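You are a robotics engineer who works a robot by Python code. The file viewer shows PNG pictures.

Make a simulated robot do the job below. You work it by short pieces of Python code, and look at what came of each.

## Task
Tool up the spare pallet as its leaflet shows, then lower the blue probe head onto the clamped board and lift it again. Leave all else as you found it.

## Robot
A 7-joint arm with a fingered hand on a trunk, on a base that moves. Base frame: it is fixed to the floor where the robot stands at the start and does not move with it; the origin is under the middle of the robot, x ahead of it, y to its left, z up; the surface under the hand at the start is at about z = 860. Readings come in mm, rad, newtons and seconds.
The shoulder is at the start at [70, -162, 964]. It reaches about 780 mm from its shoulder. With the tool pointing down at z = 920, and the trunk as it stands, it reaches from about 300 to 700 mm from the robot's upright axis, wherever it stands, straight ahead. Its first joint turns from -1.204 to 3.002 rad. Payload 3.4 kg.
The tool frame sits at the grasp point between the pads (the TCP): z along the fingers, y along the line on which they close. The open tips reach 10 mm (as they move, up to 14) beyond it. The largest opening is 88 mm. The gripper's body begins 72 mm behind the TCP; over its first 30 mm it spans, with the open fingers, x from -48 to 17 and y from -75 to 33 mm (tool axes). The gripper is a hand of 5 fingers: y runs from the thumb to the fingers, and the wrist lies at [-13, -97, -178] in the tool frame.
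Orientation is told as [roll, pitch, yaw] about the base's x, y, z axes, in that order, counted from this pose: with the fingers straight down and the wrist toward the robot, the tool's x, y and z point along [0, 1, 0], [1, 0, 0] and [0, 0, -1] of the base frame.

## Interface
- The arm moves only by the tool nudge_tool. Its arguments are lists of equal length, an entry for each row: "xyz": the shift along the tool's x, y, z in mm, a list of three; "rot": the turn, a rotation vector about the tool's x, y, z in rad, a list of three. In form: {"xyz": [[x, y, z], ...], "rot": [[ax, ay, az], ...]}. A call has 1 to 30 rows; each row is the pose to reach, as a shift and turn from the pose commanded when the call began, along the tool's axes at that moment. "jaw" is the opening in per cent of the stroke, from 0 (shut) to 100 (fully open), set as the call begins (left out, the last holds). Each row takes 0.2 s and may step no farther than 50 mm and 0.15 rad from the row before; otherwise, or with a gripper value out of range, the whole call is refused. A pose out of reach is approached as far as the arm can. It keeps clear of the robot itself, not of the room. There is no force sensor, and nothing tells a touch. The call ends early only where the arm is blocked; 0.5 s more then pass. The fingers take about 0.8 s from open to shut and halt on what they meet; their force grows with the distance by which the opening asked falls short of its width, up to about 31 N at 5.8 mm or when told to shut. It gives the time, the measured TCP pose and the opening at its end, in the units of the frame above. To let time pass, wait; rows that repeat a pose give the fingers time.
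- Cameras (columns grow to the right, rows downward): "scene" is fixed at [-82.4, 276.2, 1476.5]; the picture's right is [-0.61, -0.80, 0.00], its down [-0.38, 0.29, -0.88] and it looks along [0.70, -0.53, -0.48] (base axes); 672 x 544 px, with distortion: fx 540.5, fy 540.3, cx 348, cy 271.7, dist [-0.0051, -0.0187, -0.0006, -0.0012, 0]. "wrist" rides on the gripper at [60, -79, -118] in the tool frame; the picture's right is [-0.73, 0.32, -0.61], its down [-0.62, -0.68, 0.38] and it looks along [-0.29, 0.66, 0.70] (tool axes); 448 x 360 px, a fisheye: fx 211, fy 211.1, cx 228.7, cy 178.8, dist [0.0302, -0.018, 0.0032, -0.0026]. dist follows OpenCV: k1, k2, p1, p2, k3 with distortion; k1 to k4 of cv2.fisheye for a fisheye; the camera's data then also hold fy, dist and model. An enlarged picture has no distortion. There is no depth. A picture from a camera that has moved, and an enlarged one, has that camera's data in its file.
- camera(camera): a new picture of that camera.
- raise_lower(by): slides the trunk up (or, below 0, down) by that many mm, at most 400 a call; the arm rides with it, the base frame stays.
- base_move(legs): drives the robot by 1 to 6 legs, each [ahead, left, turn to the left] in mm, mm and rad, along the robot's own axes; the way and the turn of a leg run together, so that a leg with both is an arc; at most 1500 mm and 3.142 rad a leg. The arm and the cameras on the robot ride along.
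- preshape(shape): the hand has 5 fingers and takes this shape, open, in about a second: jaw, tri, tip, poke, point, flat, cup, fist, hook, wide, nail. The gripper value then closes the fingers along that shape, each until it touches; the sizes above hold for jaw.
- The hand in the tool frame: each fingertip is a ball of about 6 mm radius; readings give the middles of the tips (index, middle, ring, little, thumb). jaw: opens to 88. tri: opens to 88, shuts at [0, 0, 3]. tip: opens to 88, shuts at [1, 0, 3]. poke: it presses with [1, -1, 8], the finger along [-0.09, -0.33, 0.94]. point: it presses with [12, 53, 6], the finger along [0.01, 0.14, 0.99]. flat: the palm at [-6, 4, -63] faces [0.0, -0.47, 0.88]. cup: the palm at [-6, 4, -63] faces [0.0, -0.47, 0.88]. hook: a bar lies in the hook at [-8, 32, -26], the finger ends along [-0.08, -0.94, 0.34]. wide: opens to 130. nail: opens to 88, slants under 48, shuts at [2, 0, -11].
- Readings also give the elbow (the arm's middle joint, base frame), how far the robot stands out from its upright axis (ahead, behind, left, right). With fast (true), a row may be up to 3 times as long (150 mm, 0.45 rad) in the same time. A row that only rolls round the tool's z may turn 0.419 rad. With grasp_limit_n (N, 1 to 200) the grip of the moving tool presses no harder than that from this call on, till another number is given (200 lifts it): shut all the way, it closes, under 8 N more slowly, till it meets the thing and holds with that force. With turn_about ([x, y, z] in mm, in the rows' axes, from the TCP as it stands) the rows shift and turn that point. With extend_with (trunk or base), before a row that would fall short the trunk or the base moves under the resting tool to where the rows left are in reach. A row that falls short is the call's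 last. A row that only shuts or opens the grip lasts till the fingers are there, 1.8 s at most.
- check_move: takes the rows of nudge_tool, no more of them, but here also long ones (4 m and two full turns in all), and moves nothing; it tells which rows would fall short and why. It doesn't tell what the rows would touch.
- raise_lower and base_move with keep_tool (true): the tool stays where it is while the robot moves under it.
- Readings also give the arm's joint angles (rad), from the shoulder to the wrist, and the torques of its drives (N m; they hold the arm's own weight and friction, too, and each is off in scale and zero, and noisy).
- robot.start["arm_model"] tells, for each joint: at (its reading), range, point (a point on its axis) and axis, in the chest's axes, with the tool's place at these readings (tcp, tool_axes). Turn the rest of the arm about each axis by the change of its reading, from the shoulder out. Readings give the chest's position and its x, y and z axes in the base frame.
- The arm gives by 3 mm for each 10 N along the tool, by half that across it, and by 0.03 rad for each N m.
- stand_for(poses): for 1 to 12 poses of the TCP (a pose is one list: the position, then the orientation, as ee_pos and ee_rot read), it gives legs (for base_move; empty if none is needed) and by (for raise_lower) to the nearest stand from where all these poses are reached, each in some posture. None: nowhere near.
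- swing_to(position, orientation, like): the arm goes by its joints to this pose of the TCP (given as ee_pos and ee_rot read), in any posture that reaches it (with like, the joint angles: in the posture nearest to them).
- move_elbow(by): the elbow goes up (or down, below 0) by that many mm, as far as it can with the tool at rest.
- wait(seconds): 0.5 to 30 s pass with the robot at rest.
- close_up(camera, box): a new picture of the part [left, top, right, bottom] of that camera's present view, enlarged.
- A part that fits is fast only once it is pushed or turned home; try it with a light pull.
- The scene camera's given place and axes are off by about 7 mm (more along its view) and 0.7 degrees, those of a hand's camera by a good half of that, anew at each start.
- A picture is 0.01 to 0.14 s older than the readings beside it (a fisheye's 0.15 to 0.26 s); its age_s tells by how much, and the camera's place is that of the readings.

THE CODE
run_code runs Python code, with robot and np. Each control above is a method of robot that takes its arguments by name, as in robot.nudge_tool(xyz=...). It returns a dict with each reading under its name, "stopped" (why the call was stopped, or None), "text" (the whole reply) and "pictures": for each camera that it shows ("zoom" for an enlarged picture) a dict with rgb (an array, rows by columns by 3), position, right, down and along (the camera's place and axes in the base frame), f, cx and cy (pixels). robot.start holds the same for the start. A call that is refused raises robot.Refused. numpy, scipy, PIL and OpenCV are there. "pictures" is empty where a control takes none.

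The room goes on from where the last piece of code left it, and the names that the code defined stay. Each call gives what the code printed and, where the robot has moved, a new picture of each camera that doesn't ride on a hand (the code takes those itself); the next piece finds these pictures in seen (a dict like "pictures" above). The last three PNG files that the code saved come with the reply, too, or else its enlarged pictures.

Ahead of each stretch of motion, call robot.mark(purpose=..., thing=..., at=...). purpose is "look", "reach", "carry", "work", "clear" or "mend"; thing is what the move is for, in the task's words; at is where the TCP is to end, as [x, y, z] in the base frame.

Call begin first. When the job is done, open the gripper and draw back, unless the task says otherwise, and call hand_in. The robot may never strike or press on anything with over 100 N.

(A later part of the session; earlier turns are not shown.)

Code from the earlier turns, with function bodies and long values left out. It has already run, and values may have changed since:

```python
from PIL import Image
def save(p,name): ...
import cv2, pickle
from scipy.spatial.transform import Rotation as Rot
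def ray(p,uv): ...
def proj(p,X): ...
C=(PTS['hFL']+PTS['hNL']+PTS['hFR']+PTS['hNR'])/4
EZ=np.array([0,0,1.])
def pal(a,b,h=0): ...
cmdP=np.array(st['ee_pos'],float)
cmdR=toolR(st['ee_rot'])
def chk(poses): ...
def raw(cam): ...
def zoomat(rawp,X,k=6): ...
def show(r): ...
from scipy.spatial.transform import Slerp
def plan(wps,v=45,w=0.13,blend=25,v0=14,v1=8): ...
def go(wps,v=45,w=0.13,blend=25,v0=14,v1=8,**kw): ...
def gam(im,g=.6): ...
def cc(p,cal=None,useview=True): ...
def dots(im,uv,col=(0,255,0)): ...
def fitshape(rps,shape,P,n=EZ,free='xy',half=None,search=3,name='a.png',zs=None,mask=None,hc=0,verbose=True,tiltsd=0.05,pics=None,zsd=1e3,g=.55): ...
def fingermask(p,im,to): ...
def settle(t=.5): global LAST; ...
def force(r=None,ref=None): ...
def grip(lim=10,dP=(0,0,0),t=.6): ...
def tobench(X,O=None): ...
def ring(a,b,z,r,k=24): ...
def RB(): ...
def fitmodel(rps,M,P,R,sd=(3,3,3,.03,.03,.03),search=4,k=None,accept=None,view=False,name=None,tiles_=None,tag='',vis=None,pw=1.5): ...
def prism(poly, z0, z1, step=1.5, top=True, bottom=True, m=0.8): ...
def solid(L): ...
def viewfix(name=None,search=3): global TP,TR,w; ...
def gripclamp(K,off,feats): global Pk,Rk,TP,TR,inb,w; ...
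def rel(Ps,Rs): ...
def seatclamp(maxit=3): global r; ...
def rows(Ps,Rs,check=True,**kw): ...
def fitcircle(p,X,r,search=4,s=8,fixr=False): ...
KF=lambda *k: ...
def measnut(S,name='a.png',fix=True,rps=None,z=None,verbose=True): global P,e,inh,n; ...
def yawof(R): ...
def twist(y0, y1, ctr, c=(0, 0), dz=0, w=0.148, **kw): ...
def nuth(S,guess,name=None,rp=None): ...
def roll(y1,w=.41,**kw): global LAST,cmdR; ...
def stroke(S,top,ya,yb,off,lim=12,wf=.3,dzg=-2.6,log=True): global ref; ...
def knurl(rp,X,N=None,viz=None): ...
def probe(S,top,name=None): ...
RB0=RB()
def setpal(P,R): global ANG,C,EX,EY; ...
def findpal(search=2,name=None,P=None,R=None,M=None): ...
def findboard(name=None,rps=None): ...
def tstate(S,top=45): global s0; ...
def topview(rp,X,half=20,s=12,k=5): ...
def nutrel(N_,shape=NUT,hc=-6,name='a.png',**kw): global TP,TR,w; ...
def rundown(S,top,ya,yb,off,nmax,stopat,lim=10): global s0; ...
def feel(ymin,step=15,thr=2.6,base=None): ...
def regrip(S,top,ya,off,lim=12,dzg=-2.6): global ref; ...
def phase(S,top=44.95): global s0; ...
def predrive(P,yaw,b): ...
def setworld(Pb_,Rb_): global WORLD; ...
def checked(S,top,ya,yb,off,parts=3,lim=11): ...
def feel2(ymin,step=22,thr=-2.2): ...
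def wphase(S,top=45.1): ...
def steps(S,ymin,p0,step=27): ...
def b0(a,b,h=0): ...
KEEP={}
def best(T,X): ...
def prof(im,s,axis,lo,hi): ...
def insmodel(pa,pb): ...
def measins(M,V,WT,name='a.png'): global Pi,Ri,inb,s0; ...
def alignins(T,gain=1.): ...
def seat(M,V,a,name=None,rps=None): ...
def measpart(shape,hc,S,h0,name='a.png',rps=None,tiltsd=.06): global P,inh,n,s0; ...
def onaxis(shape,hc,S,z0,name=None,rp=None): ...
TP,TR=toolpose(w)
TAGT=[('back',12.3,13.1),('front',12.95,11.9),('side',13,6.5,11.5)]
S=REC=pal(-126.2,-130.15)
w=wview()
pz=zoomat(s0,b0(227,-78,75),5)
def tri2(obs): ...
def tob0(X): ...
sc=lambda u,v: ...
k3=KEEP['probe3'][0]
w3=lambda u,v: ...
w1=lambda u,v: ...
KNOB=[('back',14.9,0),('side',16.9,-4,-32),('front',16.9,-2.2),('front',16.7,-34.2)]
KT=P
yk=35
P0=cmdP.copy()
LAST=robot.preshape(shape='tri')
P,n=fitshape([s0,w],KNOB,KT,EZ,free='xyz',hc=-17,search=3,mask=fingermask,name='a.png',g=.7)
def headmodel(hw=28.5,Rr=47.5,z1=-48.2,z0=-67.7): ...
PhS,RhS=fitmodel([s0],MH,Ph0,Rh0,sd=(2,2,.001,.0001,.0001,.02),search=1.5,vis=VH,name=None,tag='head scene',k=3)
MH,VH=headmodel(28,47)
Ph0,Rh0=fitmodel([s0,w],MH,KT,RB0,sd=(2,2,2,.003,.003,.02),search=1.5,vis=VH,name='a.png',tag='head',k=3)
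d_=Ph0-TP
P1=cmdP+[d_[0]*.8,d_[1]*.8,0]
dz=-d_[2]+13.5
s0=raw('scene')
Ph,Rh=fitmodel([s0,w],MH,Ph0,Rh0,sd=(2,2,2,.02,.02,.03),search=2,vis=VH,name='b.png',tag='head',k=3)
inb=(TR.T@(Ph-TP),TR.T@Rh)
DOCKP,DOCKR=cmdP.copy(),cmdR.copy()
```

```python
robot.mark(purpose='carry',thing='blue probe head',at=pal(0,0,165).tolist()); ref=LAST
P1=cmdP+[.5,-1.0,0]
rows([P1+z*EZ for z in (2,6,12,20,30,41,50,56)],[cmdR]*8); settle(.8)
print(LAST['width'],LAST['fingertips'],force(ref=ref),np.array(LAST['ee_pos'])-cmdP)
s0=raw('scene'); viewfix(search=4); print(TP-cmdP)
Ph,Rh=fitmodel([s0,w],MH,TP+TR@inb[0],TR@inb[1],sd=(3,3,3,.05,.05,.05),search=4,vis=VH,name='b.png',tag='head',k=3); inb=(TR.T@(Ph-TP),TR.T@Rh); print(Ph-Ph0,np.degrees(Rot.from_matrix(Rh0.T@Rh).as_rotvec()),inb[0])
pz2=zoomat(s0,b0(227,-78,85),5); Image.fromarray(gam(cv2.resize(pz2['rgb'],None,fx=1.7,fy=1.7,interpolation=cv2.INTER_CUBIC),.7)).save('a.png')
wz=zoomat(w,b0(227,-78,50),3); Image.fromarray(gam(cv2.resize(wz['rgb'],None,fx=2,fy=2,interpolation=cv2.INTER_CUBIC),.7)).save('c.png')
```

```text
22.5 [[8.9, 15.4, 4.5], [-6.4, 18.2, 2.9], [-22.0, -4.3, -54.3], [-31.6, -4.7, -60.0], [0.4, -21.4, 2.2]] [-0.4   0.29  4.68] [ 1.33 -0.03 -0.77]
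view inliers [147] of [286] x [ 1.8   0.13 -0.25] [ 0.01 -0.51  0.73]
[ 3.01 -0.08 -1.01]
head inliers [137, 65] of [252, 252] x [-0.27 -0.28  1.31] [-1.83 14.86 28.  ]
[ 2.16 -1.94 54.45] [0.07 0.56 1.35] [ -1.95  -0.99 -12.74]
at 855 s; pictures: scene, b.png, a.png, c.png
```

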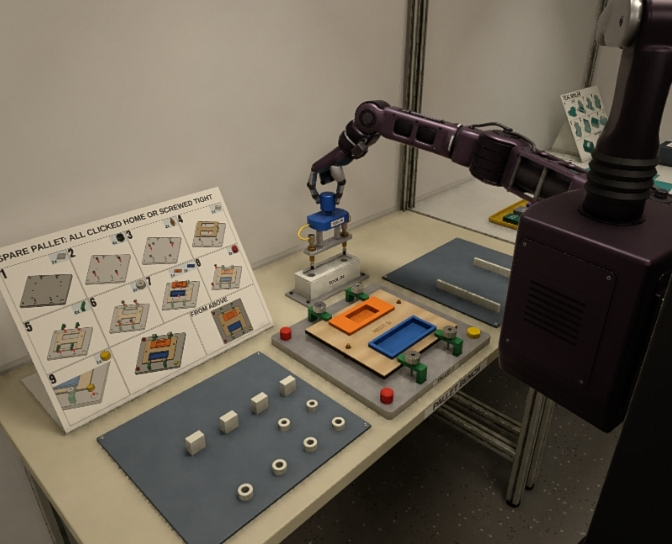

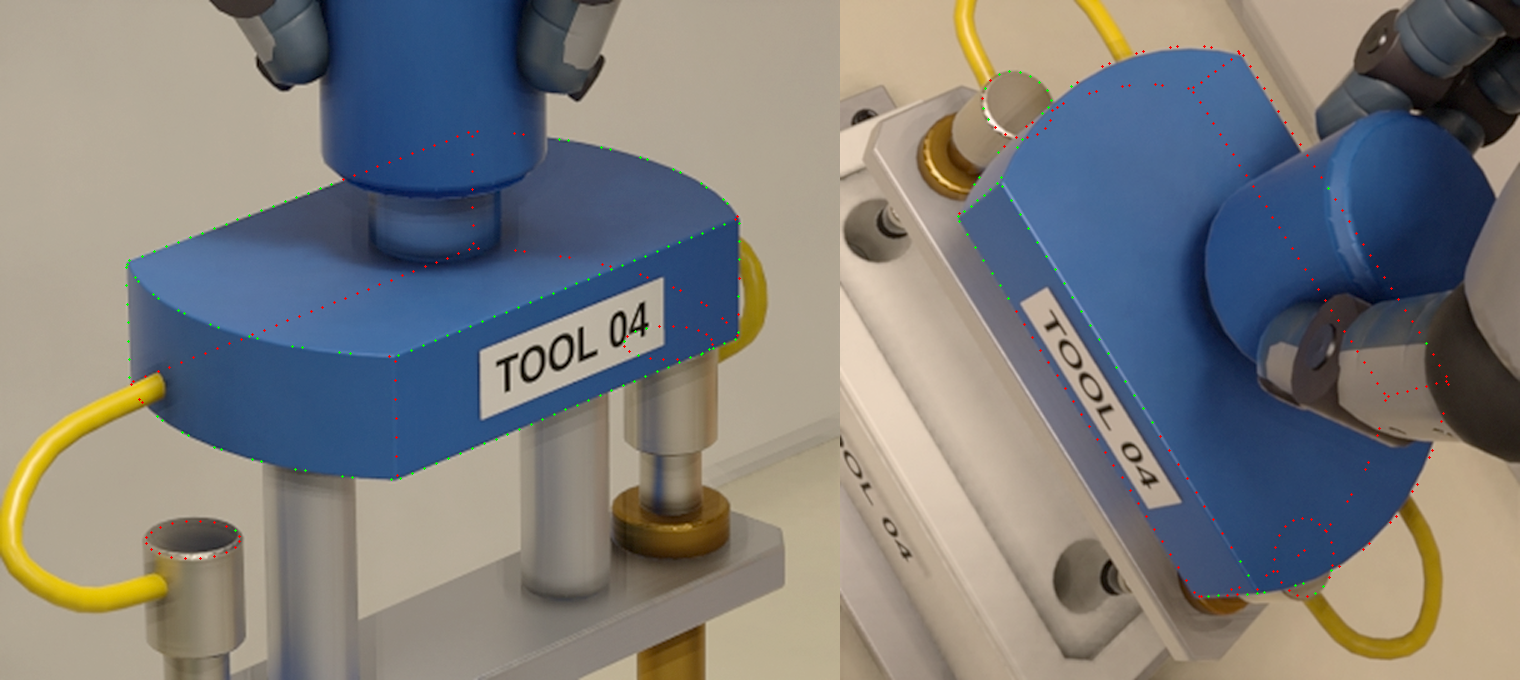

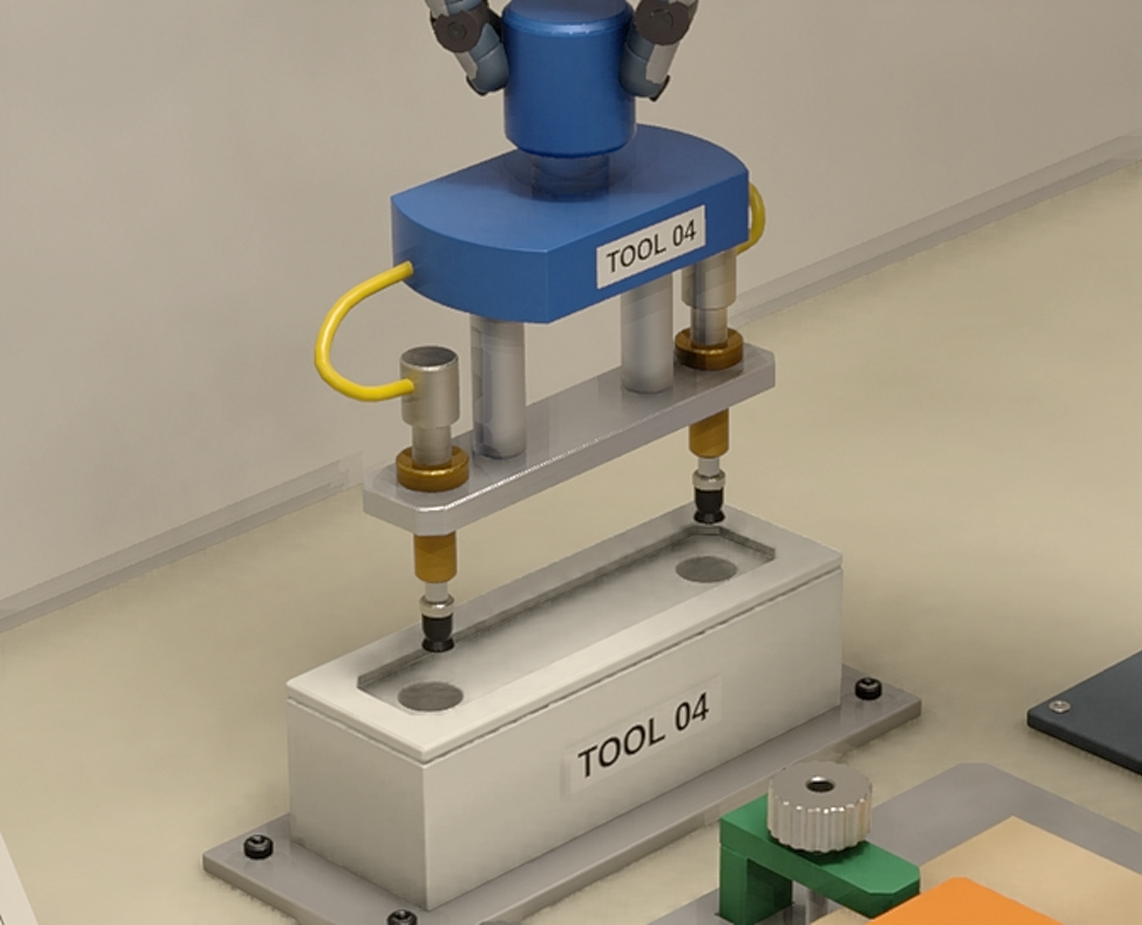

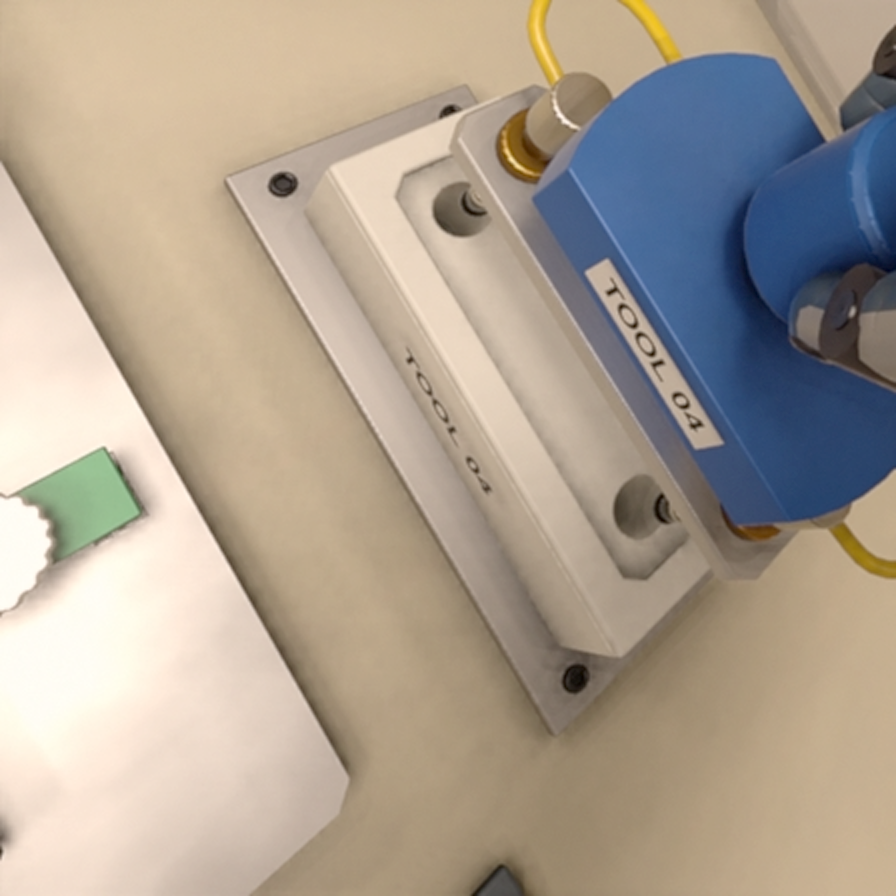

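```python
def tipz(p,uv,sb):
    o,d_=ray(cc(p),np.array(uv,float)); d_=d_[0]/np.linalg.norm(d_[0]); A=Ph+Rh@[0,sb*52.5,0]; u_=Rh[:,2]
    t,s_=np.linalg.lstsq(np.c_[d_,-u_],A-o,rcond=None)[0]; return round(float(s_),1),round(float(np.linalg.norm(o+t*d_-A-s_*u_)),2)
print(tipz(pz2,((438.5+.5)/1.7-.5,(644+.5)/1.7-.5),1),tipz(pz2,((709+.5)/1.7-.5,(517+.5)/1.7-.5),-1))
LT=-tipz(pz2,((438.5+.5)/1.7-.5,(644+.5)/1.7-.5),1)[0]; print('tips now over pallet',Ph[2]-LT-C[2])
def headcmd(Pk,Rk,off):   # command that brings the knob top to Pk, the head to Rk
    Rt=Rk@inb[1].T; return Pk-Rt@inb[0]-off, (cmdR@TR.T)@Rt
RQ=Rot.from_euler('z',-90,degrees=True).as_matrix()@RB()
Pn,Rn=headcmd(pal(0,0,36+LT),RQ,np.array([1.5,-1.5,-.5])); print(Pn,yawof(Rn),np.degrees(np.arccos(-Rn[2,2])))
P0=cmdP.copy(); zt=C[2]+66+LT+inb[0][2]
wp=[([P0[0],P0[1],zt],None),([Pn[0],Pn[1],zt],Rn),(Pn,Rn)]
Ps,Rs=plan(wp,v=30,w=.12,blend=14,v0=8,v1=6); print(len(Ps),chk(list(zip(Ps,Rs)))['text'][:80],zt)
```

```text
(-161.8, 0.11) (-162.0, 0.5)
tips now over pallet 48.231234459280245
[ 581.51 -312.3  1062.62] -57.20659518511009 0.7989191667888673
16 every row is in reach
fingertips at the last pose, as now bent (base frame): [[5 1092.1128478857534
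at 855 s; pictures: scene
```

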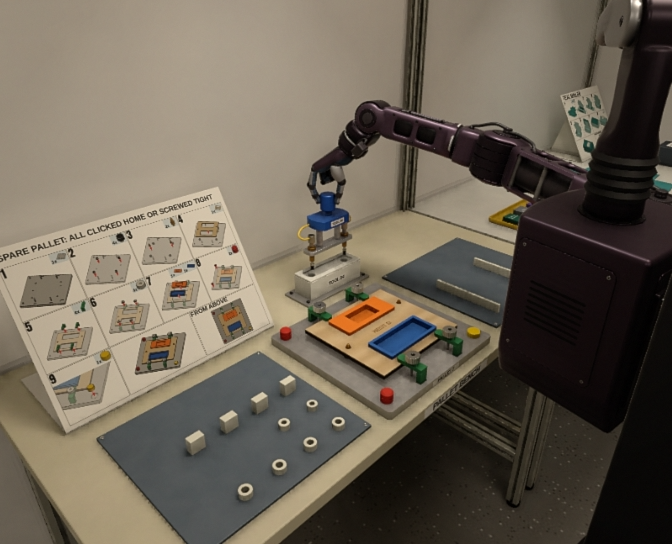

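```python
robot.mark(purpose='carry',thing='blue probe head',at=Pn.tolist())
r=rows(Ps,Rs); show(r); settle(.8)
def meashead(name='b.png',search=4):
    global s0,Ph,Rh,inb,TIPS
    s0=raw('scene'); viewfix(search=4)
    Ph,Rh=fitmodel([s0,w],MH,TP+TR@inb[0],TR@inb[1],sd=(3,3,3,.05,.05,.05),search=search,vis=VH,name=name,tag='head',k=3); inb=(TR.T@(Ph-TP),TR.T@Rh)
    TIPS=np.array([Ph+Rh@[0,sb*52.5,-LT] for sb in(1,-1)])
    print('tips',tobench(TIPS).tolist() if 0 else np.round(tobench(TIPS),1).tolist(),'in hand',inb[0],'TP-cmd',TP-cmdP,'w',LAST['width'],'up',Rh[:,2])
meashead()
pz2=zoomat(s0,pal(0,0,75),4); im=np.ascontiguousarray(gam(cv2.resize(pz2['rgb'],None,fx=1.6,fy=1.6,interpolation=cv2.INTER_CUBIC),.7)); dots(im,(proj(cc(pz2),TIPS)+.5)*1.6-.5); Image.fromarray(im).save('a.png')
```

```text
t 858.2 pos [582.0, -313.3, 1063.2] rot [-0.002, -0.011, -0.996] w 21.5 stopped None
view inliers [236] of [801] x [ 0.72 -0.39 -0.75] [-0.17 -1.1   1.71]
head inliers [77, 125] of [252, 252] x [-0.85 -0.31 -1.66] [  7.79 -11.51   3.78]
tips [[53.2, 1.0, 37.4], [-51.8, 0.1, 35.8]] in hand [ -2.83  -1.21 -11.08] TP-cmd [ 0.62 -1.18  1.74] w 21.5 up [-0.01 -0.    1.  ]
at 859 s; pictures: scene, b.png, a.png
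```

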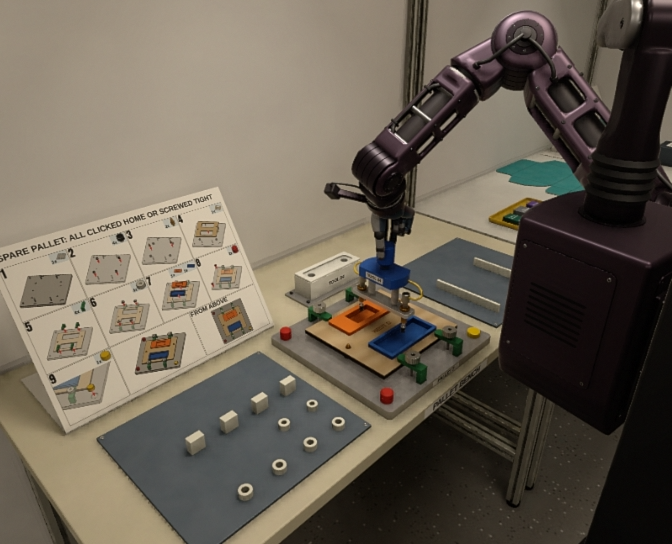

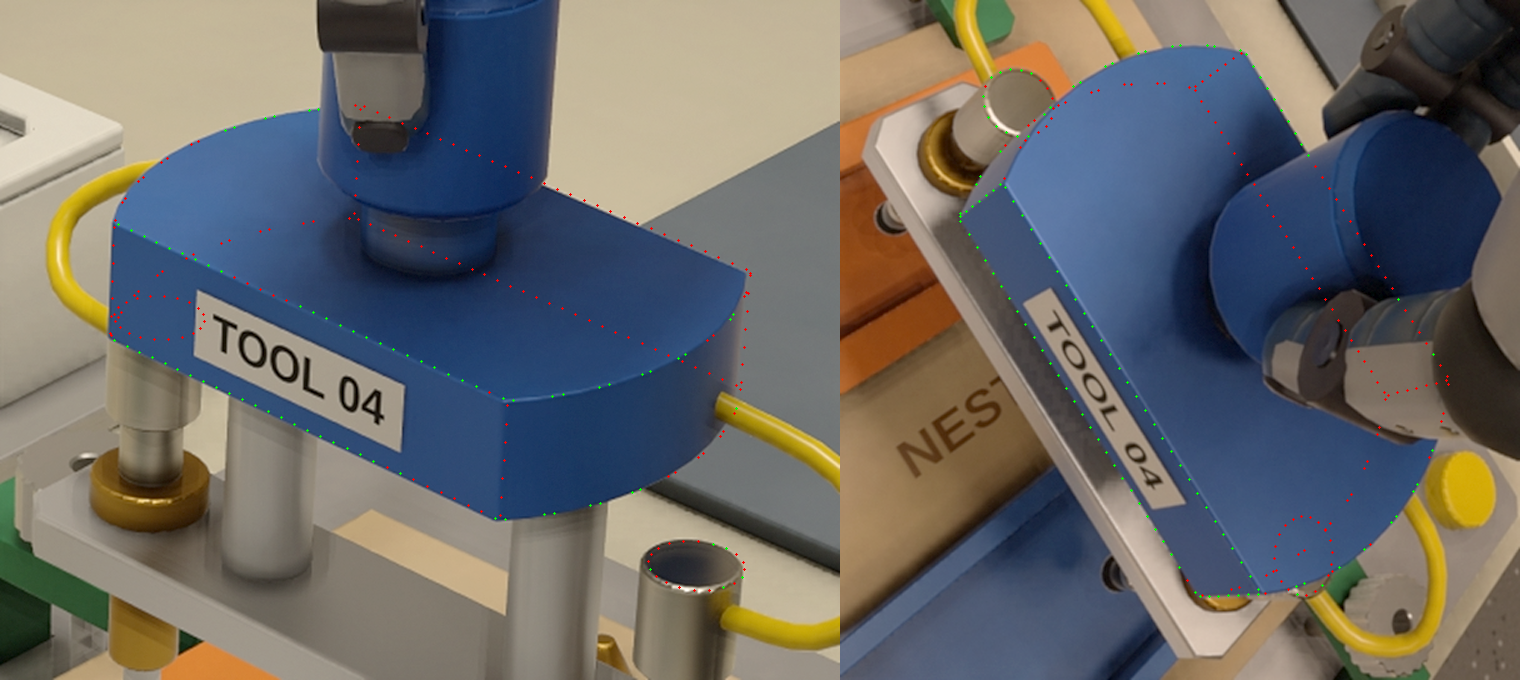

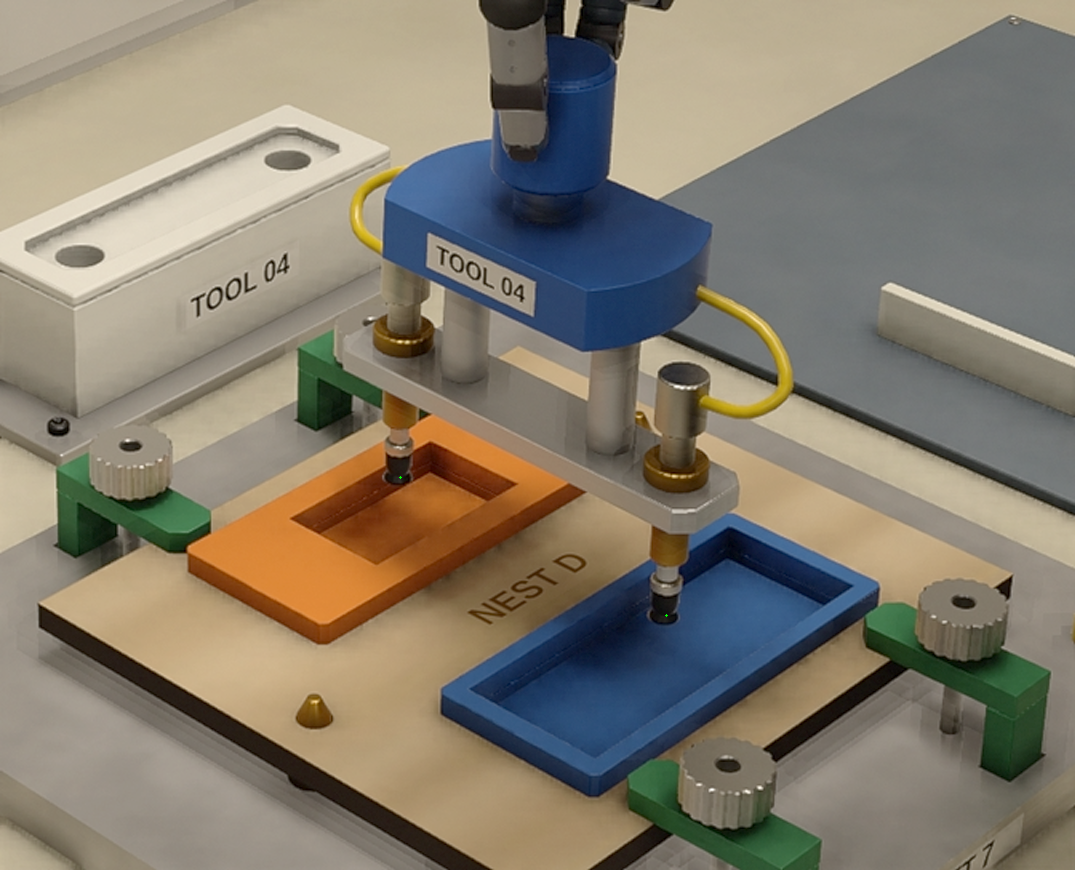

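```python
dR=Rot.from_rotvec(Rot.from_matrix(RQ@Rh.T).as_rotvec()*.8).as_matrix(); mid=TIPS.mean(0)
Pn=cmdP+(pal(0,0,16)+dR@(TP-mid)-TP); Rn=dR@cmdR; print(Pn-cmdP)
robot.mark(purpose='work',thing='blue probe head',at=Pn.tolist()); ref=LAST
rows([Pn+z*EZ for z in(16,10,5,2,0,-1.5,-3)],[Rn]*7,check=False); settle(1.0)
print(force(ref=ref)); meashead()
pz2=zoomat(s0,pal(0,0,45),6); im=np.ascontiguousarray(gam(cv2.resize(pz2['rgb'],None,fx=1.6,fy=1.6,interpolation=cv2.INTER_CUBIC),.6)); dots(im,(proj(cc(pz2),TIPS)+.5)*1.6-.5); Image.fromarray(im).save('a.png')
```

```text
[  1.17  -0.22 -20.62]
[-0.81  0.17 -3.98]
view inliers [214] of [797] x [ 0.89 -0.47  0.52] [-0.17 -1.22  0.16]
head inliers [116, 118] of [252, 252] x [0.5  0.21 0.69] [ -2.03   3.92 -18.44]
tips [[52.4, -0.1, 14.4], [-52.6, 1.8, 14.6]] in hand [ -2.31  -1.11 -11.78] TP-cmd [ 0.7  -0.46  2.58] w 21.9 up [ 0. -0.  1.]
at 862 s; pictures: scene, b.png, a.png
```

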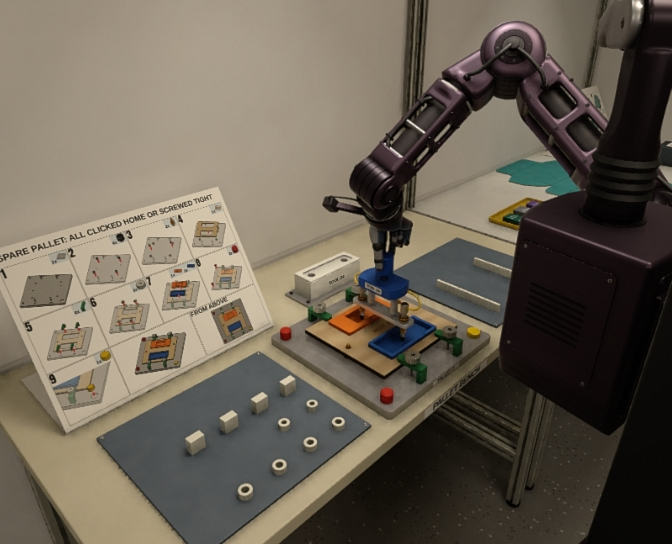

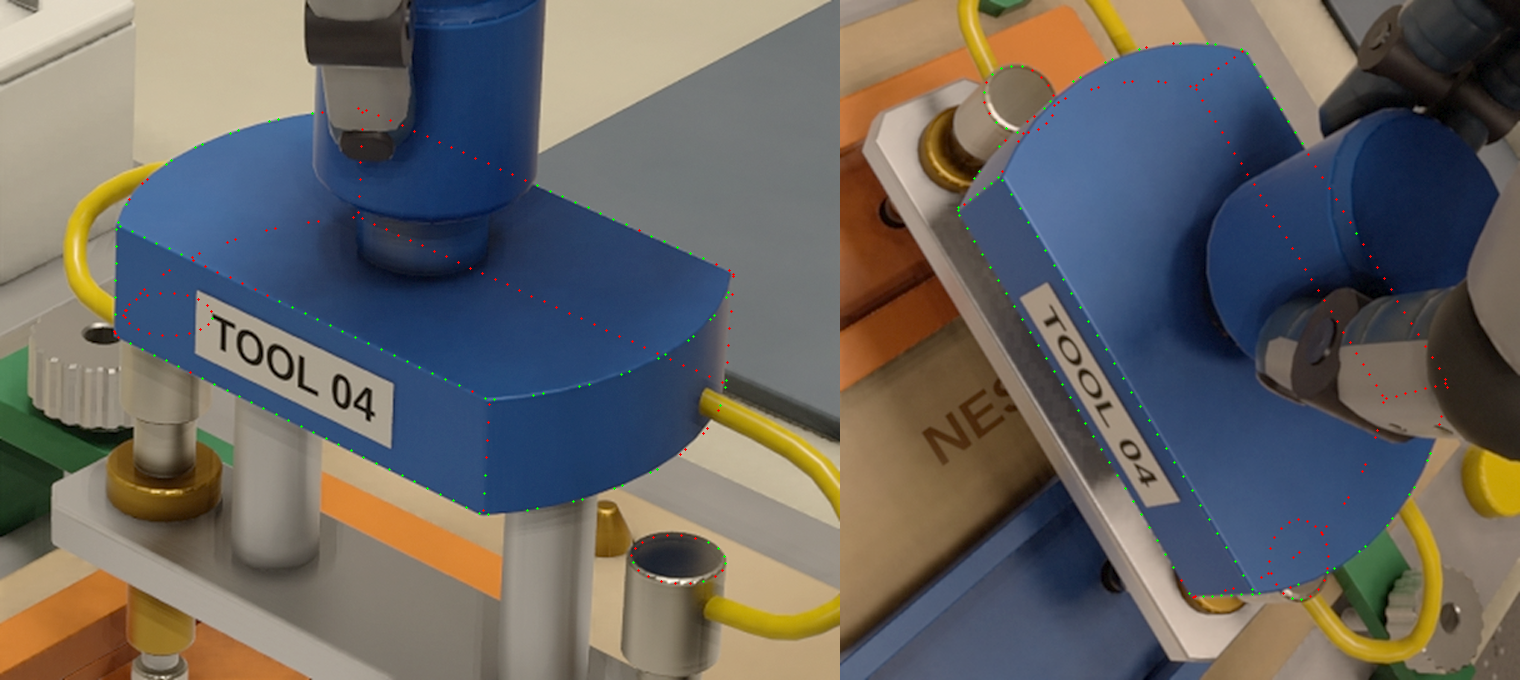

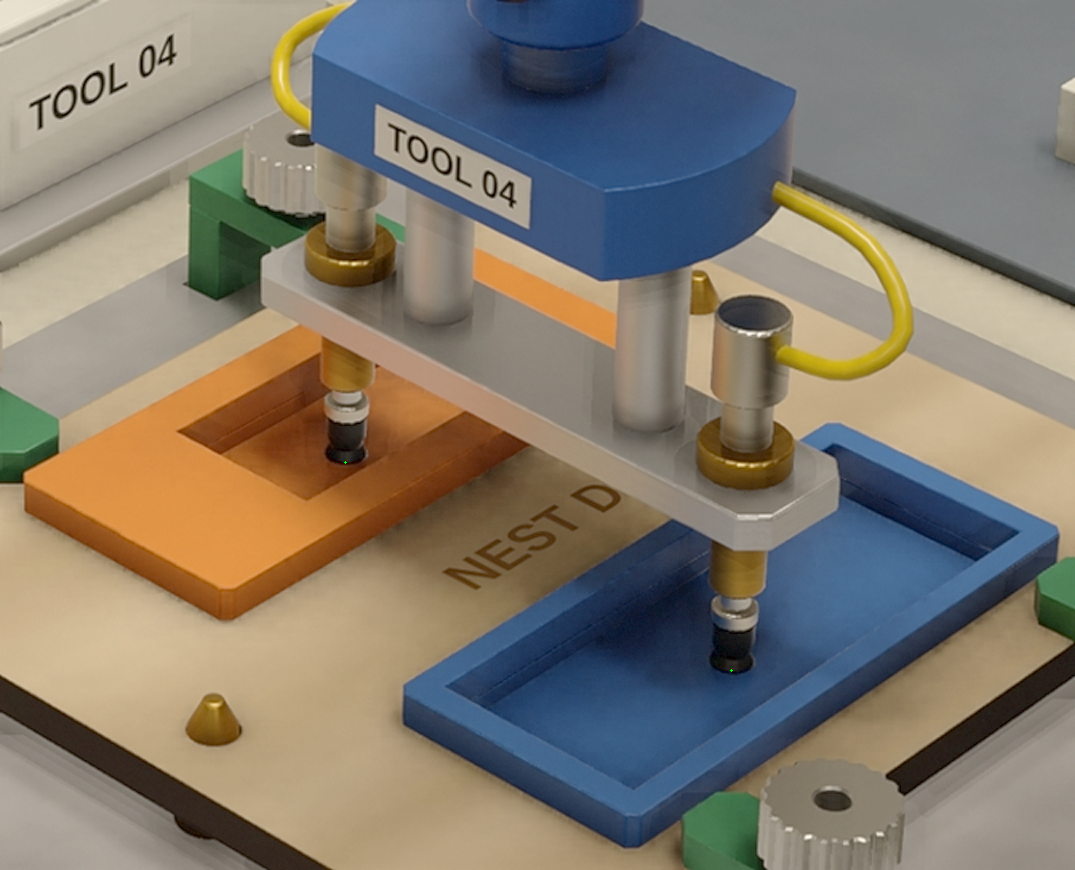

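```python
P0=cmdP.copy(); rows([P0-1.5*EZ,P0-3.2*EZ],[cmdR]*2,check=False); settle(1.0)
print(force(ref=ref)); meashead(None)
pz3=zoomat(s0,pal(0,0,45),6); im=np.ascontiguousarray(gam(cv2.resize(pz3['rgb'],None,fx=1.6,fy=1.6,interpolation=cv2.INTER_CUBIC),.6)); dots(im,(proj(cc(pz3),TIPS)+.5)*1.6-.5); Image.fromarray(im).save('a.png')
```

```text
[-0.81  0.11 -6.12]
view inliers [201] of [797] x [ 0.3  -1.39  0.69] [-1.16 -1.13 -0.53]
head inliers [106, 118] of [252, 252] x [-0.16  0.1   0.04] [ 2.36 -4.84 -0.03]
tips [[52.3, -0.6, 12.9], [-52.6, 1.4, 12.5]] in hand [ -2.39  -1.28 -11.82] TP-cmd [ 0.06 -1.59  3.9 ] w 22.0 up [-0. -0.  1.]
at 863 s; pictures: scene, a.png
```

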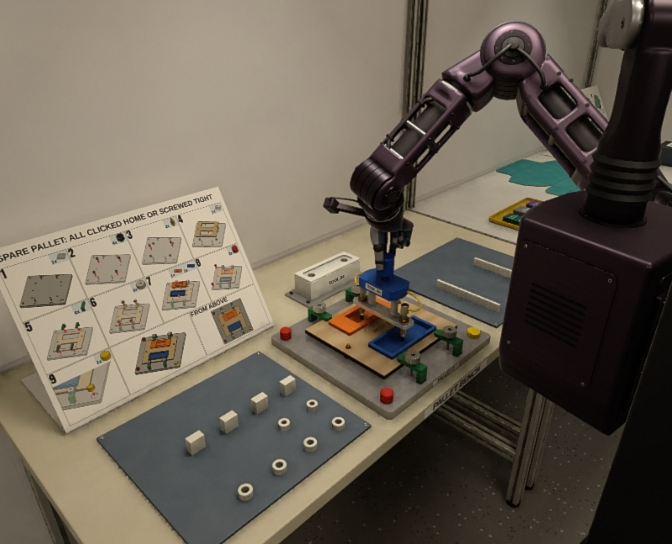

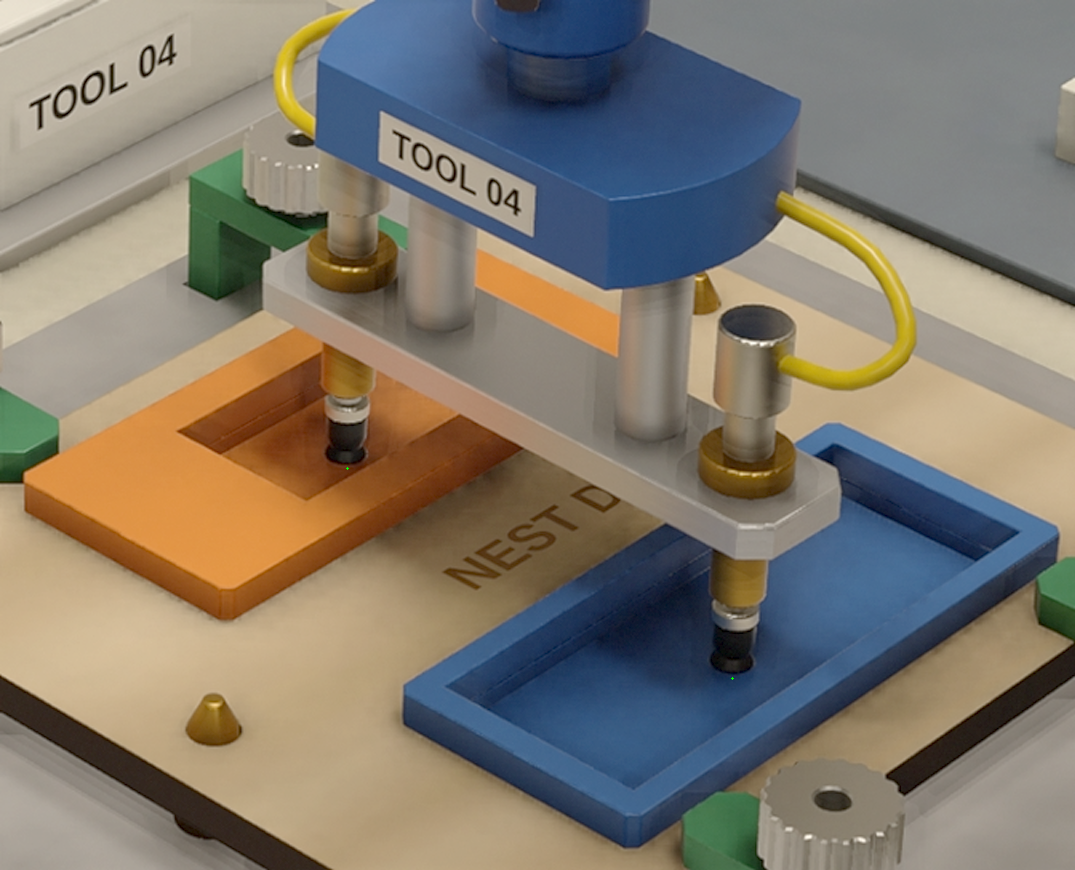

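```python
P0=cmdP.copy(); rows([P0-1.3*EZ,P0-2.6*EZ],[cmdR]*2,check=False); settle(1.0); print(force(ref=ref))
pz3=zoomat(s0,pal(0,0,45),6); save(pz3,'c.png')
Pn,Rn=headcmd(pal(0,0,27+LT),RB(),np.array([1,-1,1.]))
robot.mark(purpose='work',thing='blue probe head',at=Pn.tolist())
P0=cmdP.copy(); zt=C[2]+42+LT+inb[0][2]
Ps=[P0+z*EZ for z in(4,11,21)]; Rs=[cmdR]*3
sl=Slerp([0,1],Rot.from_matrix([cmdR,Rn]))
for t in np.linspace(0,1,14)[1:]:
    Ps.append(np.r_[P0[:2]+(Pn[:2]-P0[:2])*t,zt if t<.9 else zt-(t-.85)/.15*6]); Rs.append(sl(t).as_matrix())
Ps+=[Pn+3*EZ,Pn]; Rs+=[Rn]*2
show(rows(Ps,Rs)); settle(.6); meashead()
pz3=zoomat(s0,pal(0,0,45),6); im=np.ascontiguousarray(gam(cv2.resize(pz3['rgb'],None,fx=1.6,fy=1.6,interpolation=cv2.INTER_CUBIC),.6)); dots(im,(proj(cc(pz3),TIPS)+.5)*1.6-.5); Image.fromarray(im).save('a.png')
```

```text
[-0.74  0.22 -8.19]
t 869.2 pos [580.5, -311.3, 1052.5] rot [-0.016, -0.007, 0.585] w 22.0 stopped None
view inliers [167] of [762] x [-0.35 -0.88  0.83] [-0.11 -1.24  1.37]
head inliers [137, 100] of [252, 252] x [ 0.39 -0.6  -0.6 ] [13.51  9.44  3.63]
tips [[-0.5, 53.4, 27.0], [-0.1, -51.6, 25.4]] in hand [ -3.11  -1.29 -11.22] TP-cmd [ 1.89 -1.71  0.75] w 22.0 up [ 0.01 -0.01  1.  ]
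at 870 s; pictures: scene, c.png, b.png, a.png
```

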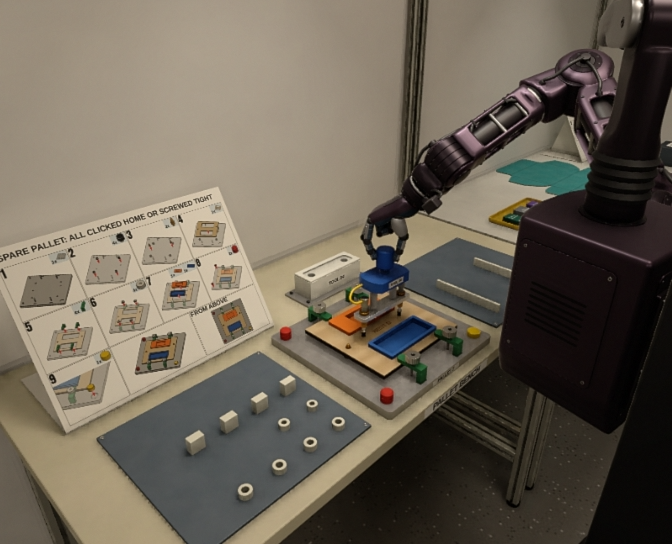

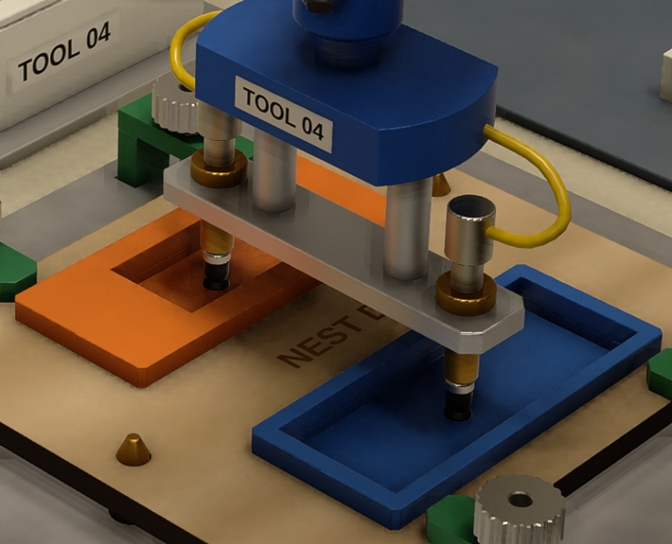

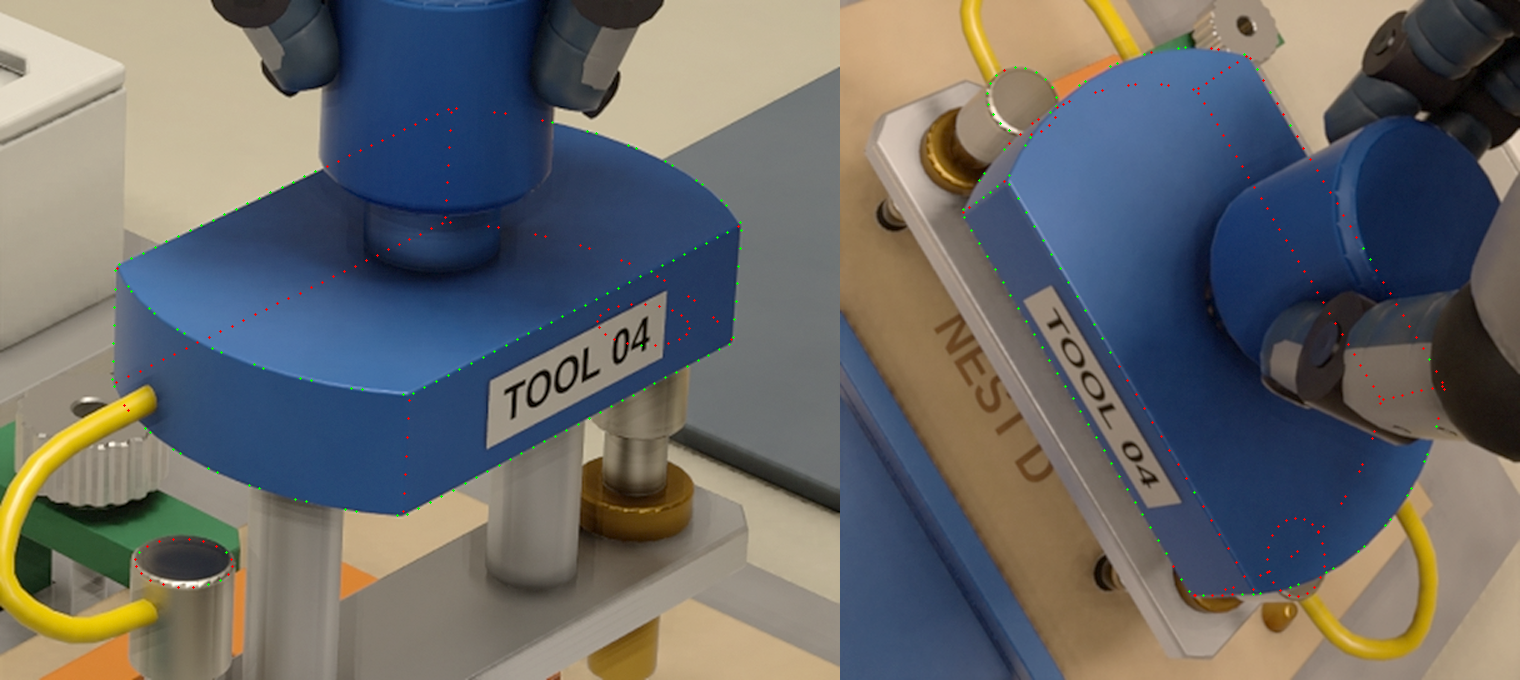

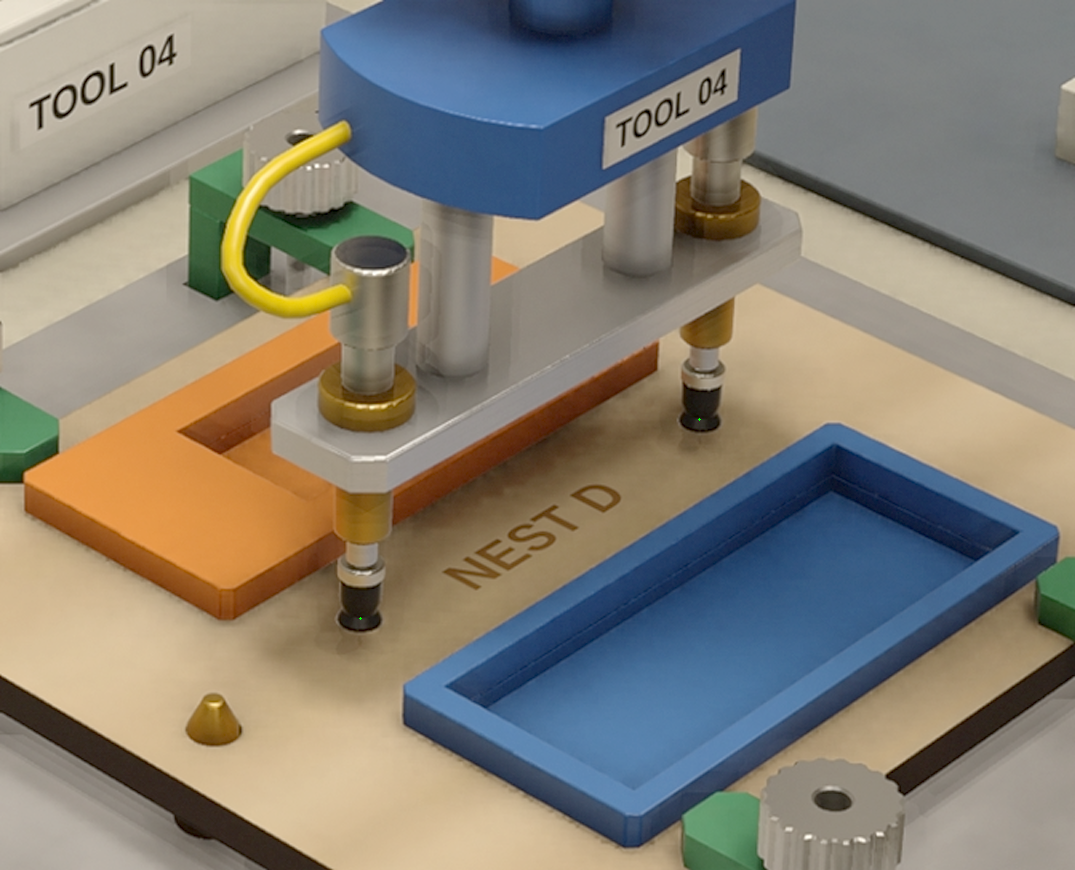

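```python
dR=Rot.from_rotvec(Rot.from_matrix(RB()@Rh.T).as_rotvec()*.7).as_matrix(); mid=TIPS.mean(0)
Pn=cmdP+(pal(0,0,20.9)+dR@(TP-mid)-TP); Rn=dR@cmdR; ref=LAST
robot.mark(purpose='work',thing='blue probe head',at=Pn.tolist())
rows([Pn+z*EZ for z in(3,0,-2.5,-5,-7.5)],[Rn]*5,check=False); settle(1.0); print(force(ref=ref)); meashead(None)
pz3=zoomat(s0,pal(0,0,45),6); save(pz3,'c.png')
Pn,Rn=headcmd(Ph0+54*EZ,Rh0,np.array([2.6,-.3,-1.])); print(Pn,yawof(Rn),DOCKP)
robot.mark(purpose='carry',thing='blue probe head',at=(Pn-54*EZ).tolist())
P0=cmdP.copy(); zt=C[2]+66+LT+inb[0][2]
go([([P0[0],P0[1],zt],None),([Pn[0],Pn[1],zt],Rn),(Pn,Rn)],v=30,blend=14,v0=6,v1=6); settle(.8)
def headerr():
    for nm,z in(('tips',-LT),('plate',-120)):
        print(nm,[np.round(RB0.T@((Ph+Rh@[0,sb*52.5,z])-(Ph0+Rh0@[0,sb*52.5,z])),2).tolist() for sb in(1,-1)])
    print('rot',np.degrees(Rot.from_matrix(Rh0.T@Rh).as_rotvec()))
meashead(); headerr()
pz2=zoomat(s0,b0(227,-78,65),6); Image.fromarray(gam(cv2.resize(pz2['rgb'],None,fx=1.6,fy=1.6,interpolation=cv2.INTER_CUBIC),.7)).save('a.png')
```

```text
[-0.18 -1.31 -6.86]
view inliers [187] of [761] x [ 1.13 -1.26  0.03] [ 0.06 -0.19  2.06]
head inliers [139, 98] of [252, 252] x [0.09 0.1  0.77] [14.2   8.95 -5.74]
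tips [[-1.4, 55.7, 18.1], [-1.6, -49.2, 15.8]] in hand [ -3.1   -1.15 -11.99] TP-cmd [ 0.55 -1.5   3.51] w 22.0 up [ 0.01 -0.02  1.  ]
[ 825.37 -358.55 1075.52] 34.299126752620225 [ 826.67 -360.27 1019.37]
t 875.0 pos [826.8, -359.2, 1075.3] rot [-0.049, -0.002, 0.598] w 21.7 stopped None
view inliers [131] of [275] x [ 1.    0.4  -0.55] [ 0.01 -0.5   0.52]
head inliers [133, 58] of [252, 252] x [ 1.06 -1.12 -0.79] [19.9  13.73 36.93]
tips [[233.0, -31.6, 48.7], [237.9, -136.4, 46.9]] in hand [ -4.58  -0.92 -11.12] TP-cmd [ 2.33 -0.37 -0.22] w 21.7 up [ 0.02 -0.01  1.  ]
tips [[-3.38, 1.37, 54.94], [-0.02, 1.46, 53.15]]
plate [[-2.79, 0.69, 54.92], [0.58, 0.77, 53.14]]
rot [0.96 0.8  1.84]
at 876 s; pictures: scene, c.png, b.png, a.png
```

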